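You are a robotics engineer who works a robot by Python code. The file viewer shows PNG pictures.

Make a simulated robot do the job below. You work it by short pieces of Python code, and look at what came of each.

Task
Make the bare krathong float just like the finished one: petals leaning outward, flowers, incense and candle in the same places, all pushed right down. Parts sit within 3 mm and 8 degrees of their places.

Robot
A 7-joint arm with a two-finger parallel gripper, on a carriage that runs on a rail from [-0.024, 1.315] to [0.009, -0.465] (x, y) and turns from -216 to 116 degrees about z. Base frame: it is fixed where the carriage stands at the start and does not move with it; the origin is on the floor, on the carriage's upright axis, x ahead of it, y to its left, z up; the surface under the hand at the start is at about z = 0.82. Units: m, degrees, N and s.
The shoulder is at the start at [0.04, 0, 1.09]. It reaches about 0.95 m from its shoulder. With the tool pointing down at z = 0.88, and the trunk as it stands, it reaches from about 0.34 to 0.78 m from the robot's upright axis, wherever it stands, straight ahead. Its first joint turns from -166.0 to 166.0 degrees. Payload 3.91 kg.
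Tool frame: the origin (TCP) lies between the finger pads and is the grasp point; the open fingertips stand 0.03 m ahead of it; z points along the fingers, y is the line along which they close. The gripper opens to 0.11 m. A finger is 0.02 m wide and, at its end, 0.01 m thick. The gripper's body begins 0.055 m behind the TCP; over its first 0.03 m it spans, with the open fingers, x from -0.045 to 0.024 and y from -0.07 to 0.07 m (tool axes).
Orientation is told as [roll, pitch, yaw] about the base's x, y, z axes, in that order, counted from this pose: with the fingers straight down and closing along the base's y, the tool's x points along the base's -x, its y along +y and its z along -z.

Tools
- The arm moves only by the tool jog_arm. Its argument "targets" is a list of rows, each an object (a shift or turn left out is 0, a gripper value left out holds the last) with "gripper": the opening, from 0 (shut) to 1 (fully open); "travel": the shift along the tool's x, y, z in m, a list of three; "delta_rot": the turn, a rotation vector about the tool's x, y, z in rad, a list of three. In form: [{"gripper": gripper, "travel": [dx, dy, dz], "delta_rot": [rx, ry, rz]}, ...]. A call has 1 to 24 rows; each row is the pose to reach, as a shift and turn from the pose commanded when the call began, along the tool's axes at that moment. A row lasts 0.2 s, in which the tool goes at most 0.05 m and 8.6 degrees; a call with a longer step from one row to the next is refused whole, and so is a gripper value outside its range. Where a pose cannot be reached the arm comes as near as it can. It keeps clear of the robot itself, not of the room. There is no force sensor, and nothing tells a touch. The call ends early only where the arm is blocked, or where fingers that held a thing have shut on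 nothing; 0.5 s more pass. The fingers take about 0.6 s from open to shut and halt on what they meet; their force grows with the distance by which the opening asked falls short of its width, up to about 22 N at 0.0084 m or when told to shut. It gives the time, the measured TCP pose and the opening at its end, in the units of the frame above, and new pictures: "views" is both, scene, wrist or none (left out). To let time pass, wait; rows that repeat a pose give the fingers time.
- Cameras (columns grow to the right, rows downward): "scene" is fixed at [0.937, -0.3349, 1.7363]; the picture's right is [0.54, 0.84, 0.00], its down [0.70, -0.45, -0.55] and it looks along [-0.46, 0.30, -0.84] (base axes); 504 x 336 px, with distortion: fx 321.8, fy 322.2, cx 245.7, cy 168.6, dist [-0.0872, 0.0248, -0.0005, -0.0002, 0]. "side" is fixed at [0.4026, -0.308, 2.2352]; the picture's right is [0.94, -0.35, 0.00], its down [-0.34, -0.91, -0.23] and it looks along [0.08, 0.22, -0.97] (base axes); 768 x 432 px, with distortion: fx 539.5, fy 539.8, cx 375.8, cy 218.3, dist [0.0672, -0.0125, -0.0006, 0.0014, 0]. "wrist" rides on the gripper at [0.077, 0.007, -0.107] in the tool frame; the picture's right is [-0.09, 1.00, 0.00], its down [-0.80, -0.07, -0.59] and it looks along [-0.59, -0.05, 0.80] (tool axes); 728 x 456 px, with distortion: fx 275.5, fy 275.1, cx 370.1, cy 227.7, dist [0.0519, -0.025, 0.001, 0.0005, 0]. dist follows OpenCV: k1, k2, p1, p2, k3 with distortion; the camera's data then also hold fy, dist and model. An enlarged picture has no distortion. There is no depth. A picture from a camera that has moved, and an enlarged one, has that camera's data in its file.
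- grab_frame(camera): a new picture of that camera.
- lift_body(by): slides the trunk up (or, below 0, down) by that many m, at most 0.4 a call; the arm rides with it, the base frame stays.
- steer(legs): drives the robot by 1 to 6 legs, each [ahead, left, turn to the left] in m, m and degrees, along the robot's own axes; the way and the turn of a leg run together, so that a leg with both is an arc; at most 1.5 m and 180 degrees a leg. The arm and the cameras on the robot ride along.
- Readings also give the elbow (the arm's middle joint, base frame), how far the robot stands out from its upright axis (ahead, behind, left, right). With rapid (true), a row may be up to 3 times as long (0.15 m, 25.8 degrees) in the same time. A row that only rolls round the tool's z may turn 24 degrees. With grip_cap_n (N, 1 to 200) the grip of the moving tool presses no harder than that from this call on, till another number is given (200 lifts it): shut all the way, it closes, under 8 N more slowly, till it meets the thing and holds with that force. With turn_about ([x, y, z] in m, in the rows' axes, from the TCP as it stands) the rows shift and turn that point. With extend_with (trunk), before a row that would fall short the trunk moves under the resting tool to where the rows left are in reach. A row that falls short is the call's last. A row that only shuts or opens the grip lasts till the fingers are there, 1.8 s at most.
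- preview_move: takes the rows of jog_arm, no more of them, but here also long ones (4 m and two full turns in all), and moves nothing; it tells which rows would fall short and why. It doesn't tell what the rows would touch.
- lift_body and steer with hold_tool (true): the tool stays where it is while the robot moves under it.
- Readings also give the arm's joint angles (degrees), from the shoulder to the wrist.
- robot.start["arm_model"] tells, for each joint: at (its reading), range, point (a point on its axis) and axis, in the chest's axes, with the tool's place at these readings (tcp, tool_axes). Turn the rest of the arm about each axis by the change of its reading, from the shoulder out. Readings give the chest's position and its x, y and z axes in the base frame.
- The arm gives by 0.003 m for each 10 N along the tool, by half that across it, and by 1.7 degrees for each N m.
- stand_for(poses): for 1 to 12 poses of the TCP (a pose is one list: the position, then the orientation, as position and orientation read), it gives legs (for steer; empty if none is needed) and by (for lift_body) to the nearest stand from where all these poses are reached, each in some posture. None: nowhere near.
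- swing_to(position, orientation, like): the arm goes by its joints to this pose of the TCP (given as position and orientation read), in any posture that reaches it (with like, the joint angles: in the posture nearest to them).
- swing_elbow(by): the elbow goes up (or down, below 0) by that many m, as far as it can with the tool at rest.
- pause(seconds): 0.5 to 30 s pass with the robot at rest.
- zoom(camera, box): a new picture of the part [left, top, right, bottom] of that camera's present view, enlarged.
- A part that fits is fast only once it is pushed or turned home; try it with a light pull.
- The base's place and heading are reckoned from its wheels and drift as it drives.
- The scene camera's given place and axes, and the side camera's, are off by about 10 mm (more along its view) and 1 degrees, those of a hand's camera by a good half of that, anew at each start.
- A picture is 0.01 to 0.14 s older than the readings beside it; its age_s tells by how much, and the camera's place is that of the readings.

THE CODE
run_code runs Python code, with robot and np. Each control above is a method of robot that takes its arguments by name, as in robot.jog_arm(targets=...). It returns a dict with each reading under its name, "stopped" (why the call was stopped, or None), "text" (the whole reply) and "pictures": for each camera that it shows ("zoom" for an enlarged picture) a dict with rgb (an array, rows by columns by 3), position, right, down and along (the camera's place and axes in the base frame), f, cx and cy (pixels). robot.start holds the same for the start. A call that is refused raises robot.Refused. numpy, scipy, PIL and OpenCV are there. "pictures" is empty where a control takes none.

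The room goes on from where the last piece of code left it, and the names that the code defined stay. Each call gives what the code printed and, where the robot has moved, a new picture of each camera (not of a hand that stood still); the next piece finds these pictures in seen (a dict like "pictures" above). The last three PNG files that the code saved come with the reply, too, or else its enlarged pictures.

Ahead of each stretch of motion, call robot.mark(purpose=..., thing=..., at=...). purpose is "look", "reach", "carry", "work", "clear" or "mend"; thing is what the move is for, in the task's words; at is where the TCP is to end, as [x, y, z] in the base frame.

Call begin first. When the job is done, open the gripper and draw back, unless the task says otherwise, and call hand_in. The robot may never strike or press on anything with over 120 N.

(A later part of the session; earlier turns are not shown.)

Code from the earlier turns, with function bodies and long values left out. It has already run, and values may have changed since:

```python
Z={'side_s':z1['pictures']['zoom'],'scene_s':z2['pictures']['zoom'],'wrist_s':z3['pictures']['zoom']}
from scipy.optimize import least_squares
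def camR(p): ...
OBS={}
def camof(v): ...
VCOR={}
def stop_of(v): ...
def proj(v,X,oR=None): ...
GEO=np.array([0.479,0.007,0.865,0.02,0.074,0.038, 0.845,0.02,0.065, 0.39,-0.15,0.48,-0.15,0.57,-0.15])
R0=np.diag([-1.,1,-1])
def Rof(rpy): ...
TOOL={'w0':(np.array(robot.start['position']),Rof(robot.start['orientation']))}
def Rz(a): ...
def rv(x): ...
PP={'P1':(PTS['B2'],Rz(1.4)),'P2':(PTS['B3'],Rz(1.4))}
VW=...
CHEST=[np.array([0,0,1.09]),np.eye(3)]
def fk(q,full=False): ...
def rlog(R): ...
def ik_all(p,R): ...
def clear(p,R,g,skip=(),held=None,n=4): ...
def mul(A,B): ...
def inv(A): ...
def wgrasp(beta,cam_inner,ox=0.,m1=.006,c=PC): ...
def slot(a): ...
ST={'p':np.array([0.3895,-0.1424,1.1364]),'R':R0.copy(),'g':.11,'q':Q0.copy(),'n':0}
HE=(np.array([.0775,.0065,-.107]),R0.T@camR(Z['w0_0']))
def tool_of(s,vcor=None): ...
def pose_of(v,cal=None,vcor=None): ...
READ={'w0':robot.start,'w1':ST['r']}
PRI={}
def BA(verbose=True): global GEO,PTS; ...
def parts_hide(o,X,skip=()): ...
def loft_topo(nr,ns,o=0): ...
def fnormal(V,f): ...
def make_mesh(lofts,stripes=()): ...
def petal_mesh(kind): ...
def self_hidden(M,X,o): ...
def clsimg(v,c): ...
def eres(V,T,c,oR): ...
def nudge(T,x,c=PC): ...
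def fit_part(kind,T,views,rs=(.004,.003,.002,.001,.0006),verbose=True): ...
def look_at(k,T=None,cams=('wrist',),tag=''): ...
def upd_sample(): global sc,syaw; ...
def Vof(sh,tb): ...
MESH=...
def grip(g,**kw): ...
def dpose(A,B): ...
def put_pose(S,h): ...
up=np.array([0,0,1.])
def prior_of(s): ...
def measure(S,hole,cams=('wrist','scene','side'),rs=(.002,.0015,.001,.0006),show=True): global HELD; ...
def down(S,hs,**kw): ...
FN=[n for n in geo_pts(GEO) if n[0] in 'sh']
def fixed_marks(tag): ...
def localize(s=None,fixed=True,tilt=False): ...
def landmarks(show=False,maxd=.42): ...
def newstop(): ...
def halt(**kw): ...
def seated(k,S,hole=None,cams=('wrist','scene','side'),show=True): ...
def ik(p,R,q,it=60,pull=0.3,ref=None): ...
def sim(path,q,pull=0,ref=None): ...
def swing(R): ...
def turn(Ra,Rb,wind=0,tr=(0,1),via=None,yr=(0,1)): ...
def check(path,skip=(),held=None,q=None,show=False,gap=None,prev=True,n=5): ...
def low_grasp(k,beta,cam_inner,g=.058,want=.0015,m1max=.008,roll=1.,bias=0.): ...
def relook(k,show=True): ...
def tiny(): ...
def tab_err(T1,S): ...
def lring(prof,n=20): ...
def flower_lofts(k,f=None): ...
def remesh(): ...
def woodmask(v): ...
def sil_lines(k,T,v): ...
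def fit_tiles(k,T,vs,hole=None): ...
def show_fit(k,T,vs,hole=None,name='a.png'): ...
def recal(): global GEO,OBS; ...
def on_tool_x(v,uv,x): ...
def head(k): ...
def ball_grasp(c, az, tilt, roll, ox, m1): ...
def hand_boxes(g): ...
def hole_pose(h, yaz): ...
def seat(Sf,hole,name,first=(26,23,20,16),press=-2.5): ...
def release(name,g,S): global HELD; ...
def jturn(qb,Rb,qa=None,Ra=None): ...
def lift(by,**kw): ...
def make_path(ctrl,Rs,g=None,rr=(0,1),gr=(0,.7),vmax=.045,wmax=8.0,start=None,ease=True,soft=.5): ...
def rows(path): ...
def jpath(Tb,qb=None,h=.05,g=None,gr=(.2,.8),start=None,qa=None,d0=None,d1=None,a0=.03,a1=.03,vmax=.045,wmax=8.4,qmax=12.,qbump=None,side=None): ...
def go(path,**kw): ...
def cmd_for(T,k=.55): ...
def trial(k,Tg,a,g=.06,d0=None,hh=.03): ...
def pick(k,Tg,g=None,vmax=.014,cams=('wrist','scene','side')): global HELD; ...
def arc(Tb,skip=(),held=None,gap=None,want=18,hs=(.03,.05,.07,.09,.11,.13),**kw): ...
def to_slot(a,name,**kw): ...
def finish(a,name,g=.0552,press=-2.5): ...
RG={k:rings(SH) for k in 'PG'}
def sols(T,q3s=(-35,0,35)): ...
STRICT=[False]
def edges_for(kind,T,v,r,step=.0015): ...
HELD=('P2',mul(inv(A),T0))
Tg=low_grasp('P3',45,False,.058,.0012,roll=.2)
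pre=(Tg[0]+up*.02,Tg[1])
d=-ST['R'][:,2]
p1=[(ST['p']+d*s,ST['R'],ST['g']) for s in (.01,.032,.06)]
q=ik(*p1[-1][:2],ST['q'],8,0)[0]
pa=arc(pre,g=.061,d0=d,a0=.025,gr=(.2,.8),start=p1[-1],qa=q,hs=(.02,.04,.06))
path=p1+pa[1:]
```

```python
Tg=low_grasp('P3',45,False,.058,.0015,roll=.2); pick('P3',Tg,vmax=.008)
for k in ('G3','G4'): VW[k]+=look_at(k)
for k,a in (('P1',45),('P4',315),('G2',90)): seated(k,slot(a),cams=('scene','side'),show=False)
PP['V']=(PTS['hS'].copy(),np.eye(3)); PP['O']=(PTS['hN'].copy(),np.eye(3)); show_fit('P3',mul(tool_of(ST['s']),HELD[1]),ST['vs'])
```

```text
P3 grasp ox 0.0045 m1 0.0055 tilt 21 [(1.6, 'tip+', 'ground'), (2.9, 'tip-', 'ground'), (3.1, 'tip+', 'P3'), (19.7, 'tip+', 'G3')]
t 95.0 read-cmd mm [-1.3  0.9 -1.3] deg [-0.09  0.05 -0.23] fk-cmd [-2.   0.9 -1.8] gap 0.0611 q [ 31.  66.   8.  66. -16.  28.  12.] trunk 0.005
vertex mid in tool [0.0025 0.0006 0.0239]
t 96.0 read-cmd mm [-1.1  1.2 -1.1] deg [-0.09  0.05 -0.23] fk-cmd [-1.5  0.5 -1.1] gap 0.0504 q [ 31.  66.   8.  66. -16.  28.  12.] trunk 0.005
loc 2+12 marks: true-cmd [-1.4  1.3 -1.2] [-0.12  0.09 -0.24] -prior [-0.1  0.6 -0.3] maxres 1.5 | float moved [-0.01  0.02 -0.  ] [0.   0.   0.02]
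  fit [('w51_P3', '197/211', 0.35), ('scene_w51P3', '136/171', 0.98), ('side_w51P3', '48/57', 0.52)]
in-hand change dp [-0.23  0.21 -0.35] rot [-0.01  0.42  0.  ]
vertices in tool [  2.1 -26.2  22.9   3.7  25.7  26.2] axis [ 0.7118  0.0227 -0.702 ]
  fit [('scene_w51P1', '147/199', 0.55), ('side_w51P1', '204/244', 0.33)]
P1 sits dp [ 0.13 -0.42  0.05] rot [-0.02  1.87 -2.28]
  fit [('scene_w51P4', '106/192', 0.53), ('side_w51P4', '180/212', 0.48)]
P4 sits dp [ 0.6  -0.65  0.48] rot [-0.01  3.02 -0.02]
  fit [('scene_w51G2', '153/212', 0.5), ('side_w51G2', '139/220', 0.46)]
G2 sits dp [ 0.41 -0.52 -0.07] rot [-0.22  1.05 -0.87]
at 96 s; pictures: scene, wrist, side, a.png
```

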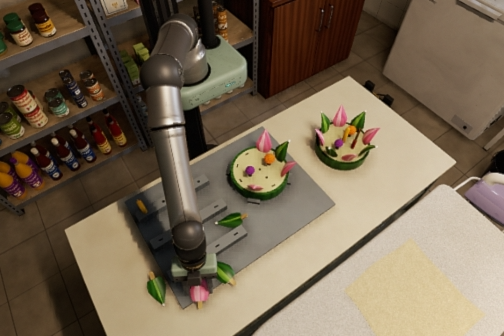

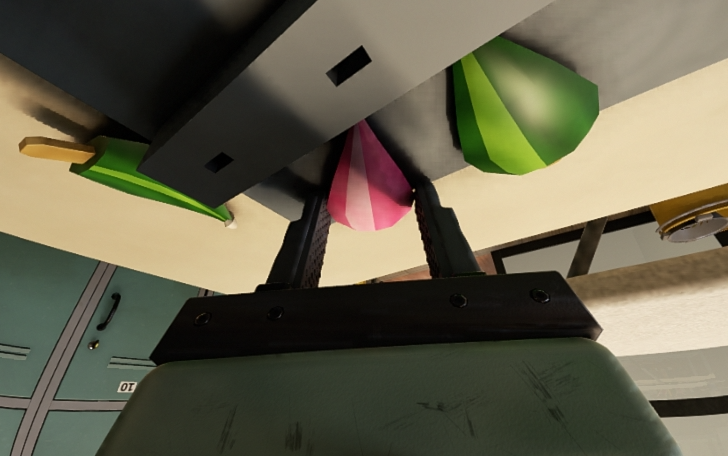

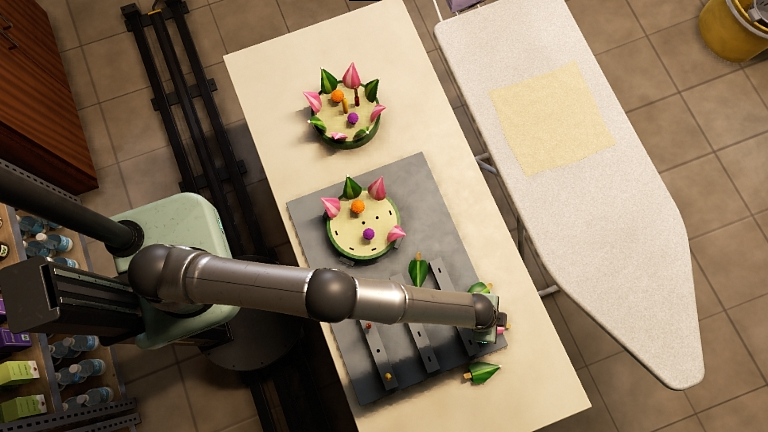

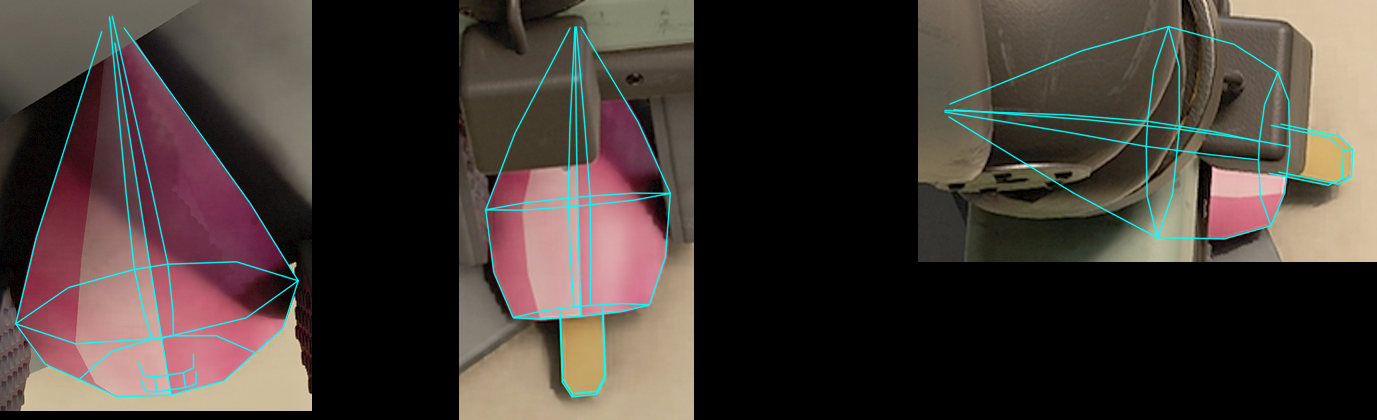

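```python
def arc(Tb,skip=(),held=None,gap=None,want=22,hs=(.03,.05,.07,.09,.11,.13),slope=.25,**kw):
    if 'qb' not in kw: kw['qb']=min([q for q in ik_all(*Tb) if q[5]>0],key=lambda x:np.abs(x-kw.get('qa',ST['q'])).sum()+3*abs(x[2]))
    p0=kw['start'][0] if 'start' in kw else ST['p']
    for h in hs:
        dense=jpath(Tb,h=h,**{**kw,'vmax':.015}); bad=None
        for p,R,g in dense:
            d=min(np.linalg.norm(p-p0),np.linalg.norm(p-Tb[0])); c=clear(p,R,gap or g,skip,held,1)[0]
            if c[0]<min(want,(d-.005)*1000*slope): bad=(c,round(d,3)); break
        if bad is None: break
    print('arc h',h,bad); path=jpath(Tb,h=h,**kw); q=check(path,skip,held,kw.get('qa'),gap=gap,prev=False,n=4); ST['qend']=q
    if bad: raise RuntimeError('no clear arc')
    return path
T1=to_slot(225,'pink petal',d0=np.array([.25,0,1]))
```

```text
arc h 0.09 None
16 rows; end q [  5.  47.  16. 105. -34.  77. -10.] elbow [ 0.34 -0.02  1.37] max dq [2. 4. 1. 4. 2. 5. 2.] min|q6| 28
    [(7.2, 'HELD', 'float', 15), (14.9, 'HELD', 'ground', 0), (15.5, 'HELD', 'rackC', 0), (16.3, 'tip+', 'ground', 0)]
t 99.7 read-cmd mm [-0.9  1.1 -0.8] deg [ 0.03 -0.09  0.06] fk-cmd [-1.2  0.9 -0.5] gap 0.0504 q [  6.  47.  17. 105. -34.  77. -10.] trunk 0.005
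loc 6+4 marks: true-cmd [-1.2  0.7 -0.7] [-0.05 -0.02  0.14] -prior [ 0.1 -0.2 -0.1] maxres 0.5 | float moved [ 0.    0.01 -0.  ] [ 0.    0.   -0.02]
  fit [('w52_P3', '200/209', 0.37), ('scene_w52P3', '161/165', 0.56), ('side_w52P3', '169/177', 0.5)]
in-hand change dp [-0.22 -0.04  0.88] rot [-0.1  -0.19 -0.22]
to place dp [ 0.11 -1.29 29.19] rot [-0.05 -0.22 -0.06] tab end [ 0.19 -1.31  7.19]
at 100 s; pictures: scene, wrist, side, a.png
```

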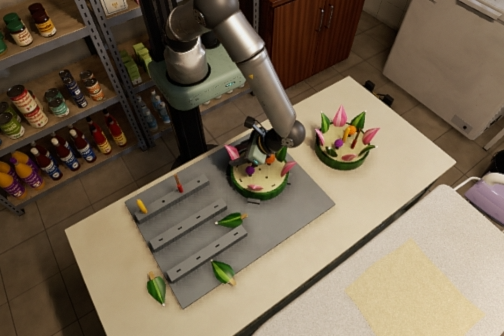

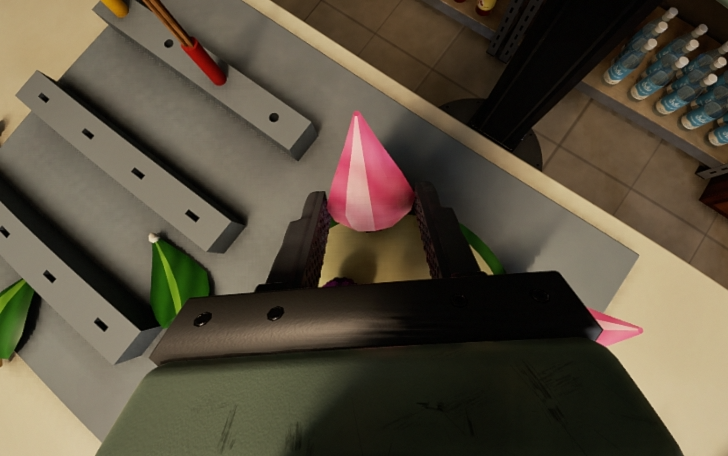

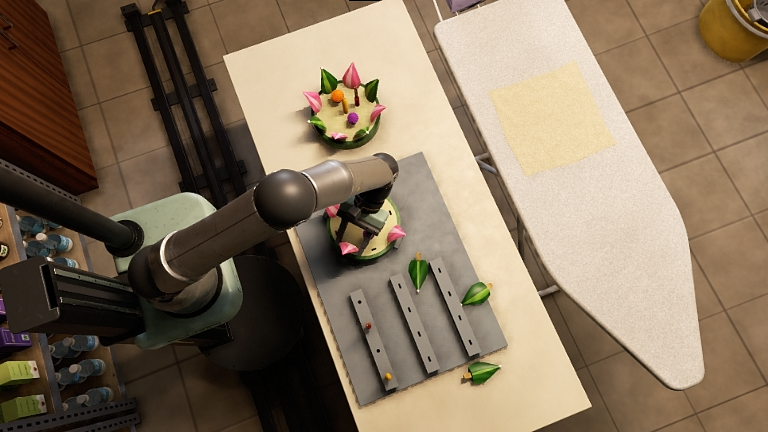

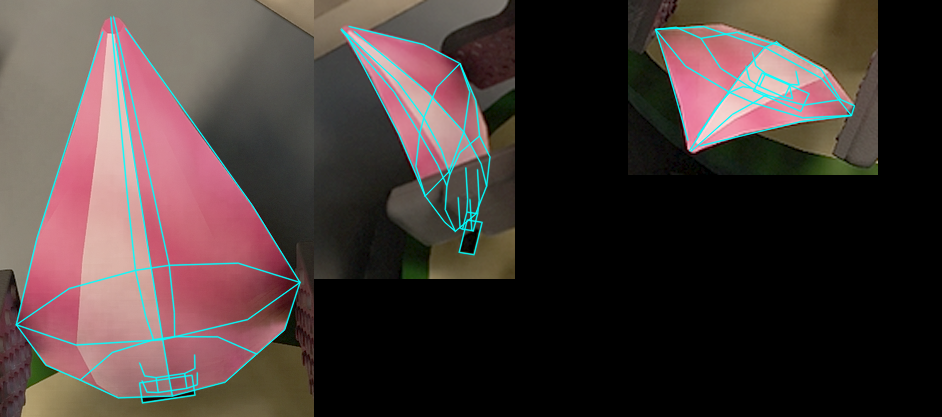

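```python
finish(225,'pink petal',g=.061)
C0=CHEST[0].copy()
def rail(y): return np.array([-y*.033/1.78,y,C0[2]])
J={}
J['G3']=(low_grasp('G3',45,False,.058,.0015,roll=.2),0)
for b in (-88,-82): J['G4%d'%b]=(low_grasp('G4',b,True,.058,.0008,roll=0),180)
for y in (-.35,-.44):
    CHEST[0]=rail(y); print('carriage',y)
    for n,(Tg,a) in J.items():
        k=n[:2]; Tp=mul(slot(a),mul(inv(PP[k]),Tg))
        print(' ',n,'pick',[q.round(0) for q in ik_all(*Tg) if q[5]>0][:2],'put',[q.round(0) for q in ik_all(*Tp) if q[5]>0][:2],clear(*Tp,.0505,[k],n=3))
CHEST[0]=C0.copy()
```

```text
t 100.7 read-cmd mm [-0.5  0.8 -0.3] deg [-0.06  0.12 -0.06] fk-cmd [ 0.6  1.  -0.9] gap 0.0504 q [  6.  48.  17. 104. -34.  76.  -9.] trunk 0.005
loc 7+4 marks: true-cmd [ 0.3  1.1 -0.9] [-0.11  0.11  0.01] -prior [-0.1  0.2 -0.2] maxres 0.6 | float moved [-0.01  0.01 -0.  ] [ 0.    0.   -0.02]
  fit [('w53_P3', '202/209', 0.4), ('scene_w53P3', '160/165', 0.48), ('side_w53P3', '169/177', 0.46)]
in-hand change dp [-0.02  0.    0.03] rot [ 0.02 -0.03  0.05]
to place dp [-1.13  0.16 23.62] rot [-0.   -0.16  0.  ] tab end [-1.06  0.16  1.62]
t 101.8 read-cmd mm [ 0.2  0.5 -0.9] deg [-0.13  0.2  -0.06] fk-cmd [-0.4  0.5 -1.5] gap 0.0504 q [  6.  49.  16. 104. -35.  76.  -9.] trunk 0.005
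loc 7+4 marks: true-cmd [ 0.4  0.5 -1.1] [-0.2   0.26 -0.04] -prior [0.4 0.1 0.4] maxres 1.1 | float moved [ 0.    0.01 -0.  ] [ 0.  0. -0.]
  fit [('w54_P3', '200/209', 0.35), ('scene_w54P3', '161/166', 0.91), ('side_w54P3', '164/177', 0.5)]
in-hand change dp [-0.04  0.01  0.01] rot [0.03 0.21 0.05]
to place dp [ 0.1   0.37 14.55] rot [-0.01 -0.01  0.  ] tab end [ 0.1   0.37 -7.45]
t 103.1 read-cmd mm [-0.8  1.   3.1] deg [-0.66  0.61 -0.06] fk-cmd [0.7 0.9 1.8] gap 0.0504 q [  5.  51.  16. 104. -35.  75.  -8.] trunk 0.005
loc 7+4 marks: true-cmd [-0.1  0.6  2. ] [-0.55  0.49 -0.02] -prior [-0.2 -0.6 -0.1] maxres 1.4 | float moved [-0.01  0.01 -0.  ] [ 0.  0. -0.]
  fit [('w55_P3', '211/222', 0.4), ('scene_w55P3', '163/168', 0.99), ('side_w55P3', '167/177', 0.52)]
in-hand change dp [-0.36  0.01 -0.14] rot [0.02 1.01 0.08]
to place dp [ 0.17 -0.52 -0.1 ] rot [0.05 0.45 0.09] tab end [ -0.01  -0.49 -22.1 ]
t 103.8 read-cmd mm [-0.7  0.7 -1.5] deg [ 0.2  -0.09 -0.1 ] fk-cmd [ 0.1  0.9 -1.2] gap 0.0606 q [  5.  50.  16. 104. -35.  74.  -8.] trunk 0.005
loc 5+4 marks: true-cmd [ 0.1  1.1 -1.4] [ 0.16 -0.02 -0.02] -prior [ 0.2  0.4 -0.2] maxres 1.0 | float moved [ 0.01  0.03 -0.  ] [ 0.    0.   -0.01]
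  fit [('w56_P3', '239/244', 0.42), ('scene_w56P3', '192/195', 0.45), ('side_w56P3', '172/182', 0.54)]
P3 sits dp [ 0.43 -0.46  0.64] rot [-0.06  3.33 -0.03]
G3 grasp ox 0.0035 m1 0.0060 tilt 21 [(1.7, 'tip-', 'ground'), (2.1, 'tip+', 'ground'), (3.0, 'tip-', 'G3'), (28.6, 'fing-', 'ground')]
Traceback (most recent call last):
  File "code65", line 7, in <module>
    for b in (-88,-82): J['G4%d'%b]=(low_grasp('G4',b,True,.058,.0008,roll=0),180)
                                     ~~~~~~~~~^^^^^^^^^^^^^^^^^^^^^^^^^^^^^^^
  File "code32", line 37, in low_grasp
    print(k,'grasp ox %.4f m1 %.4f tilt %.0f'%(best[2],best[3],np.degrees(np.arccos(-best[1][1][2,2]))),clear(*best[1],g,n=4)); return best[1]
                                               ~~~~^^^
TypeError: 'NoneType' object is not subscriptable
at 104 s; pictures: scene, wrist, side, a.png
```

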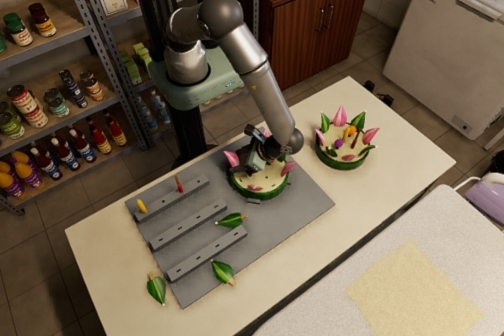

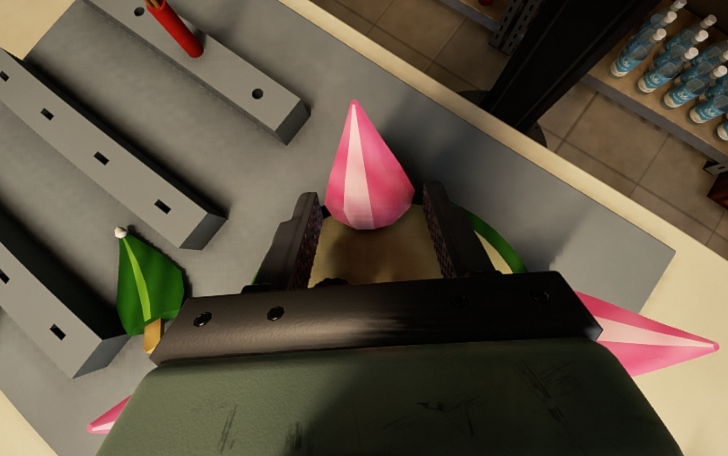

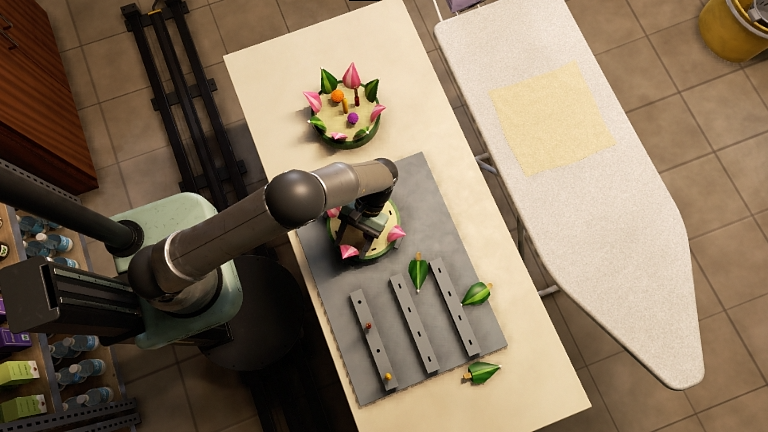

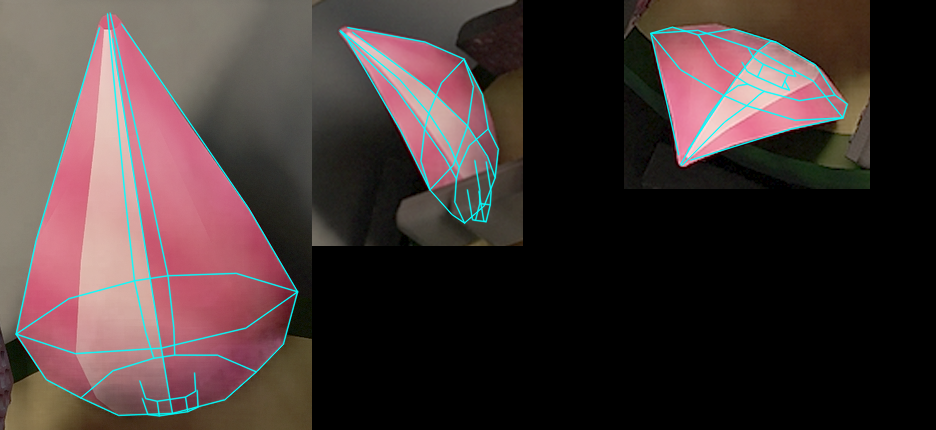

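```python
CHEST[0]=C0.copy()
def tab_grasp(k,tilt,cam_tip=True,zc_=-.0135,m1=.005):
    # pinch across the tab's width; hand leans by tilt toward the tab's end
    p,R=PP[k]; y=R[:,1]; f=R[:,2]*[1,1,0]; f/=np.linalg.norm(f); z=-up*np.cos(np.radians(tilt))+f*np.sin(np.radians(tilt)); z-=y*(z@y); z/=np.linalg.norm(z)
    x=np.cross(y,z)
    if (x@f>0)!=cam_tip: x,y=-x,-y
    Rt=np.c_[x,y,z]; return (p+R[:,2]*zc_-z*(.03-m1),Rt)
def on_rack(k,xy,tabaz):
    p,R=PP[k]; R2=Rz(tabaz-np.degrees(np.arctan2(-R[1,2],-R[0,2])))@R; c=R2@np.array([.006,0,.035]); low=(RG['P']@R2.T)[...,2].min()
    return (np.array([xy[0]-c[0],xy[1]-c[1],GEO[6]-low]),R2)
CHEST[0]=rail(-.33)
def qq(T): return [q.round(0).astype(int).tolist() for q in ik_all(*T) if q[5]>0][:1]
Tg=J['G3'][0]; Tp=mul(slot(0),mul(inv(PP['G3']),Tg)); print('G3',qq(Tg),qq(Tp),clear(*Tp,.0505,['G3'],n=4))
ry=90+np.degrees(GEO[7])
for k,a,xy,az in (('G1',270,(PTS['C1']+PTS['C2'])/2,ry),('G4',180,(PTS['C3']+PTS['C4'])/2,ry),('G4',270,(PTS['C3']+PTS['C4'])/2,ry),('G1',180,(PTS['C1']+PTS['C2'])/2,ry)):
    old=PP[k]; print(k,a,'vertices',(old[0]+RG['P'][2,[2,7]]@old[1].T).ravel())
    for ct in (True,False):
        Tt=tab_grasp(k,15,ct); N=on_rack(k,xy,az); Ts=mul(N,mul(inv(old),Tt)); print('  tab',ct,qq(Tt),clear(*Tt,.022,n=3),'set',qq(Ts),clear(*Ts,.022,[k],n=1))
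    PP[k]=N
    for b in (-58,-48):
        G=wgrasp(b,False,-.003,.006); Tg=mul(N,G); Tp=mul(slot(a),G); print('  regrasp',b,Tg[1][:,0],qq(Tg),clear(*Tg,.06,n=2),'put',qq(Tp),clear(*Tp,.0505,[k],n=4))
    PP[k]=old
CHEST[0]=C0.copy()
```

```text
G3 [[-9, 55, -5, 91, 26, 15, -29]] [[-44, 47, 0, 109, -112, 30, -32]] [(2.5, 'tip-', 'P1'), (4.3, 'tip+', 'P4'), (14.0, 'tip+', 'float'), (20.4, 'rail', 'O')]
G1 270 vertices [ 0.5447 -0.1403  0.8351  0.5927 -0.16    0.8391]
  tab True [[-28, 57, -1, 80, -16, 52, -29]] [(-9.0, 'rail', 'P4'), (3.0, 'tip+', 'G1'), (9.2, 'tip-', 'rackC')] set [[-23, 54, -1, 83, -20, 48, -51]] [(12.1, 'tip+', 'rackC')]
  tab False [[-28, 57, -2, 80, -14, 52, 150]] [(-9.0, 'rail', 'P4'), (3.0, 'tip-', 'G1'), (9.2, 'tip+', 'rackC')] set [[-24, 54, -2, 83, -19, 48, 128]] [(12.1, 'tip-', 'rackC')]
  regrasp -58 [-0.0553  0.4621  0.8851] [[7, 64, 0, 87, 74, 67, 26]] [(4.0, 'tip-', 'G1'), (13.3, 'tip-', 'rackC')] put [[-8, 50, 1, 116, 89, 57, -163]] [(4.8, 'tip-', 'P4'), (5.5, 'tip+', 'P3'), (11.3, 'cam', 'rackB'), (13.9, 'tip-', 'float')]
  regrasp -48 [-0.0648  0.3011  0.9514] [[9, 70, 0, 83, 77, 77, 23]] [(-3.3, 'box', 'rackC'), (4.0, 'tip+', 'G1')] put [[-11, 45, 1, 117, 84, 47, -155]] [(4.8, 'tip-', 'P4'), (5.5, 'tip+', 'P3'), (14.4, 'tip-', 'float'), (29.9, 'tip-', 'V')]
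G4 180 vertices [ 0.6205 -0.4628  0.827   0.6251 -0.4112  0.8232]
  tab True [[11, 47, 1, 109, -22, 10, -164]] [(2.9, 'tip+', 'G4'), (11.6, 'tip-', 'ground'), (13.9, 'tip+', 'ground')] set [[-11, 53, 0, 85, -19, 50, -71]] [(12.0, 'tip-', 'rackC')]
  tab False [[2, 47, -10, 109, 21, 10, -23]] [(2.9, 'tip-', 'G4'), (11.6, 'tip+', 'ground'), (13.9, 'tip-', 'ground')] set [[-11, 53, -1, 85, -18, 50, 109]] [(12.0, 'tip+', 'rackC')]
  regrasp -58 [0.0363 0.4671 0.8835] [[18, 71, 0, 70, 55, 82, 40]] [(4.0, 'tip-', 'G4'), (13.3, 'tip+', 'rackC')] put [[-116, 72, -56, 128, -140, 9, -129]] [(4.9, 'tip-', 'P3'), (5.2, 'tip+', 'P2'), (13.9, 'tip-', 'float'), (54.1, 'tip+', 'ground')]
  regrasp -48 [0.0509 0.3068 0.9504] [[20, 76, 0, 66, 60, 90, 39]] [(4.0, 'tip-', 'G4'), (13.3, 'tip+', 'rackC')] put [[-63, 42, -1, 128, -109, 43, 167]] [(4.9, 'tip-', 'P3'), (5.2, 'tip+', 'P2'), (14.4, 'tip+', 'float'), (54.6, 'tip+', 'ground')]
G4 270 vertices [ 0.6205 -0.4628  0.827   0.6251 -0.4112  0.8232]
  tab True [[11, 47, 1, 109, -22, 10, -164]] [(2.9, 'tip+', 'G4'), (11.6, 'tip-', 'ground'), (13.9, 'tip+', 'ground')] set [[-11, 53, 0, 85, -19, 50, -71]] [(12.0, 'tip-', 'rackC')]
  tab False [[2, 47, -10, 109, 21, 10, -23]] [(2.9, 'tip-', 'G4'), (11.6, 'tip+', 'ground'), (13.9, 'tip-', 'ground')] set [[-11, 53, -1, 85, -18, 50, 109]] [(12.0, 'tip+', 'rackC')]
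  regrasp -58 [0.0363 0.4671 0.8835] [[18, 71, 0, 70, 55, 82, 40]] [(4.0, 'tip-', 'G4'), (13.3, 'tip+', 'rackC')] put [[-8, 50, 1, 116, 89, 57, -163]] [(4.8, 'tip-', 'P4'), (5.5, 'tip+', 'P3'), (11.3, 'cam', 'rackB'), (13.9, 'tip-', 'float')]
  regrasp -48 [0.0509 0.3068 0.9504] [[20, 76, 0, 66, 60, 90, 39]] [(4.0, 'tip-', 'G4'), (13.3, 'tip+', 'rackC')] put [[-11, 45, 1, 117, 84, 47, -155]] [(4.8, 'tip-', 'P4'), (5.5, 'tip+', 'P3'), (14.4, 'tip-', 'float'), (29.9, 'tip-', 'V')]
G1 180 vertices [ 0.5447 -0.1403  0.8351  0.5927 -0.16    0.8391]
  tab True [[-28, 57, -1, 80, -16, 52, -29]] [(-9.0, 'rail', 'P4'), (3.0, 'tip+', 'G1'), (9.2, 'tip-', 'rackC')] set [[-23, 54, -1, 83, -20, 48, -51]] [(12.1, 'tip+', 'rackC')]
  tab False [[-28, 57, -2, 80, -14, 52, 150]] [(-9.0, 'rail', 'P4'), (3.0, 'tip-', 'G1'), (9.2, 'tip+', 'rackC')] set [[-24, 54, -2, 83, -19, 48, 128]] [(12.1, 'tip-', 'rackC')]
  regrasp -58 [-0.0553  0.4621  0.8851] [[7, 64, 0, 87, 74, 67, 26]] [(4.0, 'tip-', 'G1'), (13.3, 'tip-', 'rackC')] put [[-116, 72, -56, 128, -140, 9, -129]] [(4.9, 'tip-', 'P3'), (5.2, 'tip+', 'P2'), (13.9, 'tip-', 'float'), (54.1, 'tip+', 'ground')]
  regrasp -48 [-0.0648  0.3011  0.9514] [[9, 70, 0, 83, 77, 77, 23]] [(-3.3, 'box', 'rackC'), (4.0, 'tip+', 'G1')] put [[-63, 42, -1, 128, -109, 43, 167]] [(4.9, 'tip-', 'P3'), (5.2, 'tip+', 'P2'), (14.4, 'tip+', 'float'), (54.6, 'tip+', 'ground')]
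at 104 s; pictures: none, as the robot has not moved
```

```python
Te=(np.array([.55,.03,1.035]),Rz(22)@R0); p=ST['p']
pa=make_path([p+[.012,.012,.05],p+[.04,.03,.12],Te[0]],turn(ST['R'],Te[1]),rr=(.25,1),vmax=.03,wmax=7); check(pa,prev=False)
print([clear(Te[0]+[.006*t,-.33*t,0],Te[1],.061,n=1) for t in np.linspace(0,1,5)])
robot.mark(purpose='clear',thing='pink petal',at=Te[0].tolist()); go(pa); halt(); seated('P3',slot(225),cams=('scene','side'),show=False); A0=tool_of(ST['s']); c0=VCOR[ST['s']].copy()
robot.mark(purpose='reach',thing='green petal lying on the mat',at=J['G3'][0][0].tolist())
r=robot.steer(legs=[[.0061,-.33,0]]); print(r['text'])
```

```text
12 rows; end q [ 16.  31.  25. 103. -17.  49.  -5.] elbow [ 0.26 -0.05  1.45] max dq [2. 3. 1. 1. 2. 4. 1.] min|q6| 49
    [(4.6, 'tip-', 'P3', 0), (18.4, 'fing-', 'V', 0), (22.0, 'tip-', 'float', 0), (33.7, 'box', 'O', 0), (35.9, 'rail', 'P4', 0)]
[[(173.6, 'tip+', 'ground')], [(173.6, 'tip+', 'ground')], [(173.6, 'tip+', 'ground')], [(144.1, 'tip+', 'I')], [(138.9, 'tip+', 'I')]]
t 106.7 read-cmd mm [-0.6  1.5 -0.7] deg [-0.26  0.11  0.  ] fk-cmd [0.3 1.4 0.5] gap 0.0606 q [ 16.  31.  25. 103. -17.  50.  -5.] trunk 0.005
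loc 5+10 marks: true-cmd [ 0.3  1.  -0.1] [-0.18  0.1   0.01] -prior [ 0.2 -0.4 -0.3] maxres 1.0 | float moved [-0.04 -0.03 -0.  ] [0.   0.   0.07]
  fit [('scene_w57P3', '245/253', 0.46), ('side_w57P3', '172/182', 0.51)]
P3 sits dp [ 0.45 -0.35  0.79] rot [ 0.04  3.38 -0.37]
clock: 109.0
position: [0.5554, -0.2863, 1.0351]
orientation: [-0.2, 0.2, 22.5]
finger_gap: 0.0606
joint angles: [15.5, 31.4, 24.9, 102.8, -17.0, 49.7, -4.8]
elbow: [0.271, -0.3655, 1.4452]
trunk travel left (down, up): [-0.584, 0.006]
robot x, y, heading: [0.0016, -0.3244, 0.5]
stands out: [0.605, 0.209, 1.848, 0.354]
chest position: [0.0055, -0.3223, 1.1399]
chest axes: [[1.0, 0.0081, 0.0001], [-0.0081, 1.0, 0.0001], [-0.0001, -0.0001, 1.0]]
at 109 s; pictures: scene, wrist, side, a.png
```

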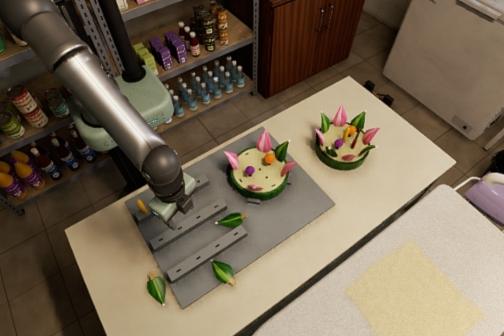

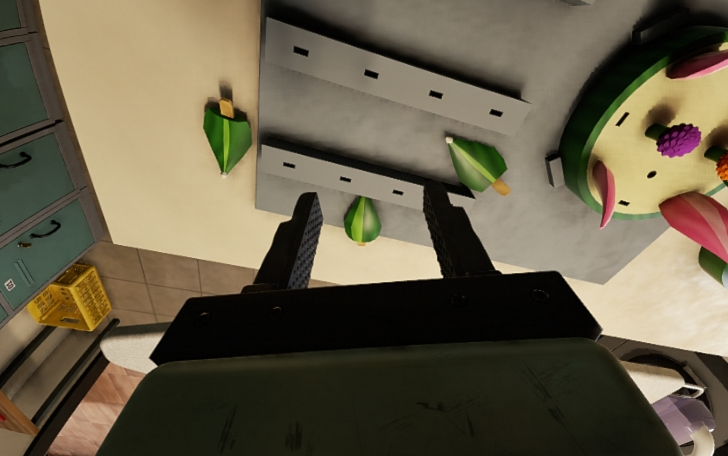

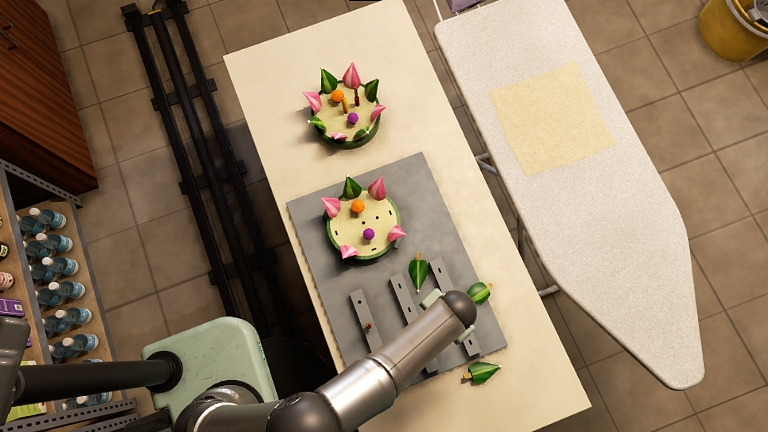

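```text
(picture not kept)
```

```python
Cn=(np.array([.0055,-.3223,C0[2]]),Rz(.464)); D=mul(Cn,inv((C0,np.eye(3))))
CHEST[0],CHEST[1]=Cn; ST['p'],ST['R']=mul(D,(ST['p'],ST['R'])); ST.update(q=np.array(r['joint angles']),r=r); ODO=[(np.zeros(3),np.eye(3))]
def prior_of(s):
    if s not in PRI:
        r=READ[s]; p,R=TOOL[s]; f=fk(np.array(r['joint angles'])); a=mul(ODO[0],(np.array(r['position']),Rof(r['orientation']))); c=mul(ODO[0],(np.array(Z[s+'_0']['position']),camR(Z[s+'_0'])@HE[1].T))
        E=np.array([np.r_[a[0]-p,rlog(a[1]@R.T)],np.r_[f[0]-p,rlog(f[1]@R.T)],np.r_[c[0]-(p+R@HE[0]),rlog(c[1]@R.T)]])
        PRI[s]=np.average(E,0,weights=[1,3,1])
    return PRI[s]
s=newstop(); print(landmarks()); SINCE=ST['n']
def rebase():
    ss=['w%d'%i for i in range(SINCE,ST['n']+1)]; it=[(n,v,uv) for n,o in OBS.items() for v,uv in o.items() if stop_of(v) in ss and n in PTS and (n not in FN or stop_of(v)==ST['s'])]; ss=[s for s in ss if any(stop_of(v)==s for _,v,_ in it)]
    Dof=lambda x:(CHEST[0]+np.r_[x[:2],0]-rv([0,0,x[2]])@CHEST[0],rv([0,0,x[2]]))
    def res(x):
        D=Dof(x); C={s:mul(D,pose_of(s+'_0',None,{s:prior_of(s)+x[3+6*i:9+6*i]})) for i,s in enumerate(ss)}
        return np.concatenate([(proj(v,PTS[n],C[stop_of(v)])[0]-uv)/max(.5,Z[v]['f']/1200) for n,v,uv in it]+[x[3:]/np.tile([.0004]*3+[.001]*3,len(ss)),x[:3]/[.003,.01,.02]])
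    R_=least_squares(res,np.zeros(3+6*len(ss)),x_scale=.001,loss='soft_l1',f_scale=2); D=Dof(R_.x); print('rebase',R_.x[:2]*1000,np.degrees(R_.x[2]),'maxres %.1f'%np.abs(R_.fun).max(),len(it))
    CHEST[0],CHEST[1]=mul(D,(CHEST[0],CHEST[1])); ODO[0]=mul(D,ODO[0]); ST['p'],ST['R']=mul(D,(ST['p'],ST['R']))
    for i in range(SINCE,ST['n']+1):
        s='w%d'%i; T=tool_of(s); TOOL[s]=mul(D,TOOL[s]); VCOR[s]=np.r_[T[0]-TOOL[s][0],rlog(T[1]@TOOL[s][1].T)]
rebase(); landmarks(); localize()
for k in ('G1','G3','G4'):
    VW[k]=VW[k][:2]+look_at(k); T,_=fit_part('G',PP[k],VW[k],(.002,.001,.0006)); print(k,dpose(T,PP[k])); PP[k]=T
tiny()
Tg=low_grasp('G3',45,False,.058,.0015,roll=.2); pre=(Tg[0]+up*.02,Tg[1])
pa=make_path([ST['p']+[.07,.02,-.01],pre[0]+up*.06,pre[0]],turn(ST['R'],pre[1]),g=.061,rr=(0,.85),vmax=.03); q=check(pa,prev=False)
H=('G3',mul(inv(Tg),PP['G3'])); Tp=mul((slot(0)[0]+up*.029,slot(0)[1]),inv(H[1])); pb=arc(Tp,['G3'],H,.0505,start=(*Tg,.05),qa=ik(*Tg,q,9,0)[0],d0=np.array([.35,0,1]))
```

```text
['s270', 'B1', 'B2', 'B3', 'B4', 'C2', 'C3', 'C4']
rebase [0.4396 1.1688] -0.055061304363240283 maxres 1.3 8
loc 8+10 marks: true-cmd [-0.2  1.2 -0.5] [-0.23  0.14  0.12] -prior [-0.   0.  -0.5] maxres 1.3 | float moved [ 0.03 -0.01 -0.  ] [ 0.    0.   -0.04]
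  fit [('scene_w42G1', '245/249', 0.5), ('side_w42G1', '242/249', 0.48), ('w58_G1', '241/247', 0.49)]
G1 dp [0.03 0.02 0.08] rot [ 0.   -0.11  0.01]
  fit [('scene_w42G3', '244/251', 0.48), ('side_w42G3', '247/249', 0.48), ('w58_G3', '240/244', 0.45)]
G3 dp [ 0.12  0.05 -0.01] rot [ 0.03  0.09 -0.03]
  fit [('scene_w42G4', '238/245', 0.5), ('side_w42G4', '235/249', 0.48), ('w58_G4', '246/248', 0.51)]
G4 dp [ 0.05  0.06 -0.16] rot [-0.04 -0.12 -0.16]
G3 grasp ox 0.0035 m1 0.0060 tilt 21 [(1.5, 'tip-', 'ground'), (1.9, 'tip+', 'ground'), (3.0, 'tip-', 'G3'), (28.5, 'fing-', 'ground')]
10 rows; end q [  5.  53.  13.  92. -23.  16.  10.] elbow [ 0.37 -0.34  1.34] max dq [1. 3. 2. 3. 1. 6. 3.] min|q6| 16
    [(12.8, 'tip+', 'G3', 9), (21.5, 'tip-', 'ground', 9), (36.4, 'tip+', 'rackC', 9), (112.8, 'tip+', 'G1', 6), (141.8, 'tip+', 'rackB', 5)]
arc h 0.09 None
24 rows; end q [ -30.   44.   16.  111. -111.   38.  -41.] elbow [ 0.29 -0.16  1.39] max dq [2. 2. 1. 1. 7. 3. 4.] min|q6| 14
    [(5.7, 'HELD', 'rackC', 0), (7.2, 'HELD', 'float', 23), (12.3, 'tip-', 'P1', 23), (13.8, 'tip+', 'P4', 23)]
at 109 s; pictures: a.png
```

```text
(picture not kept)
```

```python
robot.mark(purpose='reach',thing='green petal lying on the mat',at=Tg[0].tolist())
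go(pa); halt(); relook('G3'); Tg=low_grasp('G3',45,False,.058,.0018,roll=.3); pick('G3',Tg,vmax=.008)
```

```text
t 111.4 read-cmd mm [-1.1  1.4  0.1] deg [-0.45 -0.02  0.28] fk-cmd [-0.3  2.2  0.8] gap 0.0606 q [  4.  53.  12.  92. -22.  16.  10.] trunk 0.006
loc 2+10 marks: true-cmd [-0.4  1.2 -0.1] [-0.46  0.01  0.13] -prior [ 0.2 -0.8 -0.6] maxres 2.1 | float moved [ 0.01 -0.02 -0.  ] [0.   0.   0.02]
  fit [('scene_w42G3', '246/251', 0.49), ('side_w42G3', '247/249', 0.48), ('w58_G3', '239/244', 0.46), ('w59_G3', '210/222', 0.3)]
G3 moved dp [-0.01 -0.01  0.04] rot [-0.02  0.01 -0.03]
G3 grasp ox 0.0035 m1 0.0055 tilt 21 [(1.9, 'tip-', 'ground'), (2.5, 'tip+', 'ground'), (3.0, 'tip-', 'G3'), (28.8, 'fing+', 'rackC')]
t 112.9 read-cmd mm [-0.9  0.5 -0.4] deg [-0.3   0.29  0.2 ] fk-cmd [-1.2  0.9 -0.5] gap 0.0606 q [  5.  55.  12.  91. -22.  14.  10.] trunk 0.006
vertex mid in tool [ 0.0026 -0.0009  0.0247]
t 113.8 read-cmd mm [-0.8  0.6 -0.4] deg [-0.27  0.19  0.2 ] fk-cmd [-0.3  0.9  0. ] gap 0.0508 q [  5.  55.  12.  91. -22.  14.  10.] trunk 0.006
loc 2+10 marks: true-cmd [-1.1  0.2 -1.2] [-0.23  0.12  0.18] -prior [-0.8 -0.8 -0.9] maxres 2.2 | float moved [-0. -0. -0.] [0. 0. 0.]
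  fit [('w60_G3', '171/192', 0.31), ('scene_w60G3', '154/180', 0.5), ('side_w60G3', '36/37', 0.51)]
in-hand change dp [-0.26  0.15  0.03] rot [0.1  0.17 0.5 ]
vertices in tool [  2.2 -26.2  24.2   2.   25.8  23.6] axis [ 0.7105 -0.0047 -0.7037]
at 114 s; pictures: scene, wrist, side, a.png
```

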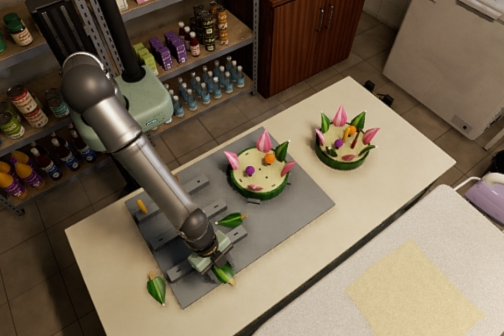

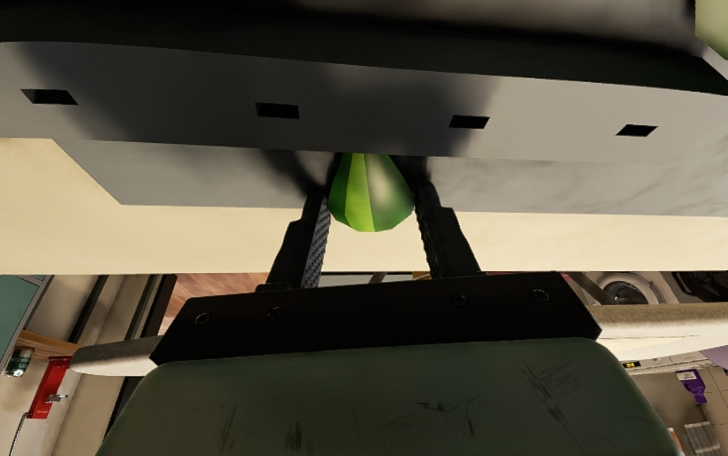

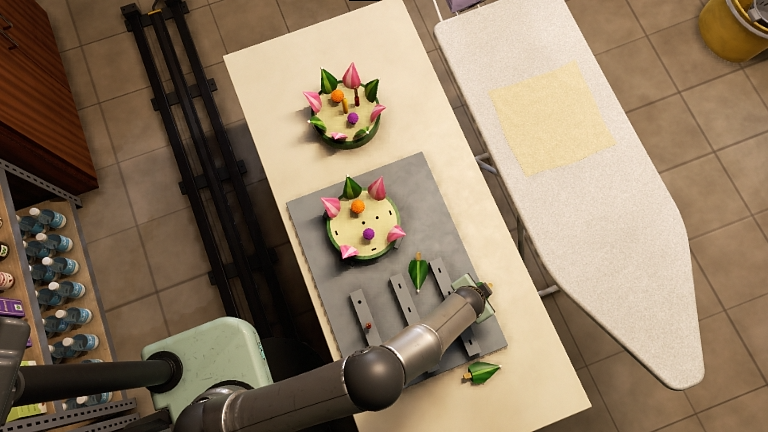

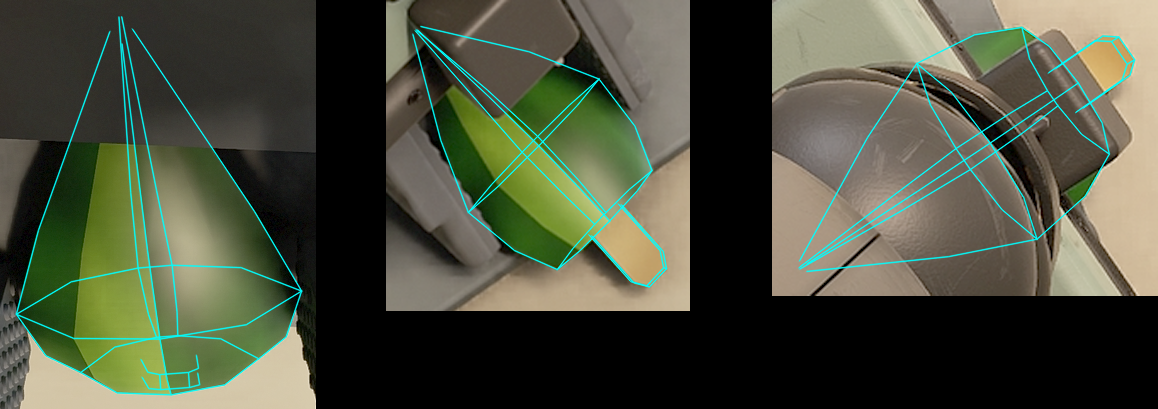

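```python
def fit_joint(kind,T,vs,rs):
    s=ST['s']; c0=VCOR[s].copy(); FO={v:pose_of(v) for v in vs}; nl=sum(1 for n,o in OBS.items() for v in o if stop_of(v)==s); sg=np.array([.0006]*3+[.001]*3)*(.4 if nl>=4 else 1)/4
    for r in rs:
        Cs=[c for c in (edges_for(kind,T,v,r) for v in vs) if c is not None and len(c['t'])>5]
        def res(x):
            W=pose_of(s+'_0',None,{s:VCOR[s]+x[6:]}); Tn=nudge(T,x[:6])
            return np.concatenate([eres(MESH[kind]['V'],Tn,c,W if camof(c['v'])=='wrist' else FO[c['v']]) for c in Cs]+[x[:6]/np.array([.003]*3+[.05]*3)]+[(VCOR[s]+x[6:]-c0)/sg/4]*16)
        x=least_squares(res,np.zeros(12),x_scale=[.001]*3+[.02]*3+[.001]*6,loss='cauchy',f_scale=max(1.5,r*1500)).x; T=nudge(T,x[:6]); VCOR[s]=VCOR[s]+x[6:]
    print('  fit',[(c['v'],'%d/%d'%((np.abs(eres(MESH[kind]['V'],T,c,pose_of(c['v'])))<2.5).sum(),c['tot']),round(float(np.median(np.abs(eres(MESH[kind]['V'],T,c,pose_of(c['v']))))),2)) for c in Cs],'tool adj',((VCOR[s]-c0)[:3]*1000).round(1))
    return T
def measure(S,hole,cams=('wrist','scene','side'),rs=(.002,.0015,.001,.0006),show=True):
    global HELD
    k=HELD[0]; T0=mul(tool_of(ST['s']),HELD[1]); vs=look_at(k,T0,cams); T1=fit_joint(k[0],T0,vs,rs); H=mul(inv(tool_of(ST['s'])),T1)
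    print('in-hand change',dpose(H,HELD[1])); HELD=(k,H); ST['vs']=vs
    if S is not None: print('to place',dpose(T1,S),'tab end',tab_err(T1,S).round(2))
    show_fit(k,T1,vs,hole) if show else tiny()
    return T1
rebase()
T1=to_slot(0,'green petal',d0=np.array([.35,0,1]),side=[.03,0,0],a1=.04,wmax=8.8)
```

```text
rebase [-0.1988 -0.6368] 0.003487392668416675 maxres 2.2 11
arc h 0.03 None
23 rows; end q [ -35.   43.   10.  110. -109.   36.  -40.] elbow [ 0.28 -0.15  1.39] max dq [3. 3. 1. 2. 6. 3. 4.] min|q6| 14
    [(7.0, 'HELD', 'rackC', 0), (7.2, 'HELD', 'float', 22), (12.7, 'tip-', 'P1', 22), (14.2, 'tip+', 'P4', 22)]
t 119.0 read-cmd mm [-1.5  1.3 -0.9] deg [-0.13 -0.03 -0.09] fk-cmd [-1.5  0.8  0.2] gap 0.0508 q [ -34.   44.   11.  110. -109.   36.  -41.] trunk 0.006
loc 3+2 marks: true-cmd [-1.5  1.  -0.8] [-0.05  0.05 -0.1 ] -prior [-0.   0.2 -0.3] maxres 0.8 | float moved [-0.05  0.   -0.  ] [ 0.    0.   -0.02]
  fit [('w61_G3', '149/167', 0.38), ('scene_w61G3', '55/140', 0.5), ('side_w61G3', '93/154', 0.49)] tool adj [-0.3 -0.3 -0. ]
in-hand change dp [0.01 0.05 0.46] rot [ 0.11 -0.8   0.02]
to place dp [-1.81  0.73 28.57] rot [ 0.05 -0.74 -0.06] tab end [-1.53  0.75  6.57]
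at 119 s; pictures: scene, wrist, side, a.png
```

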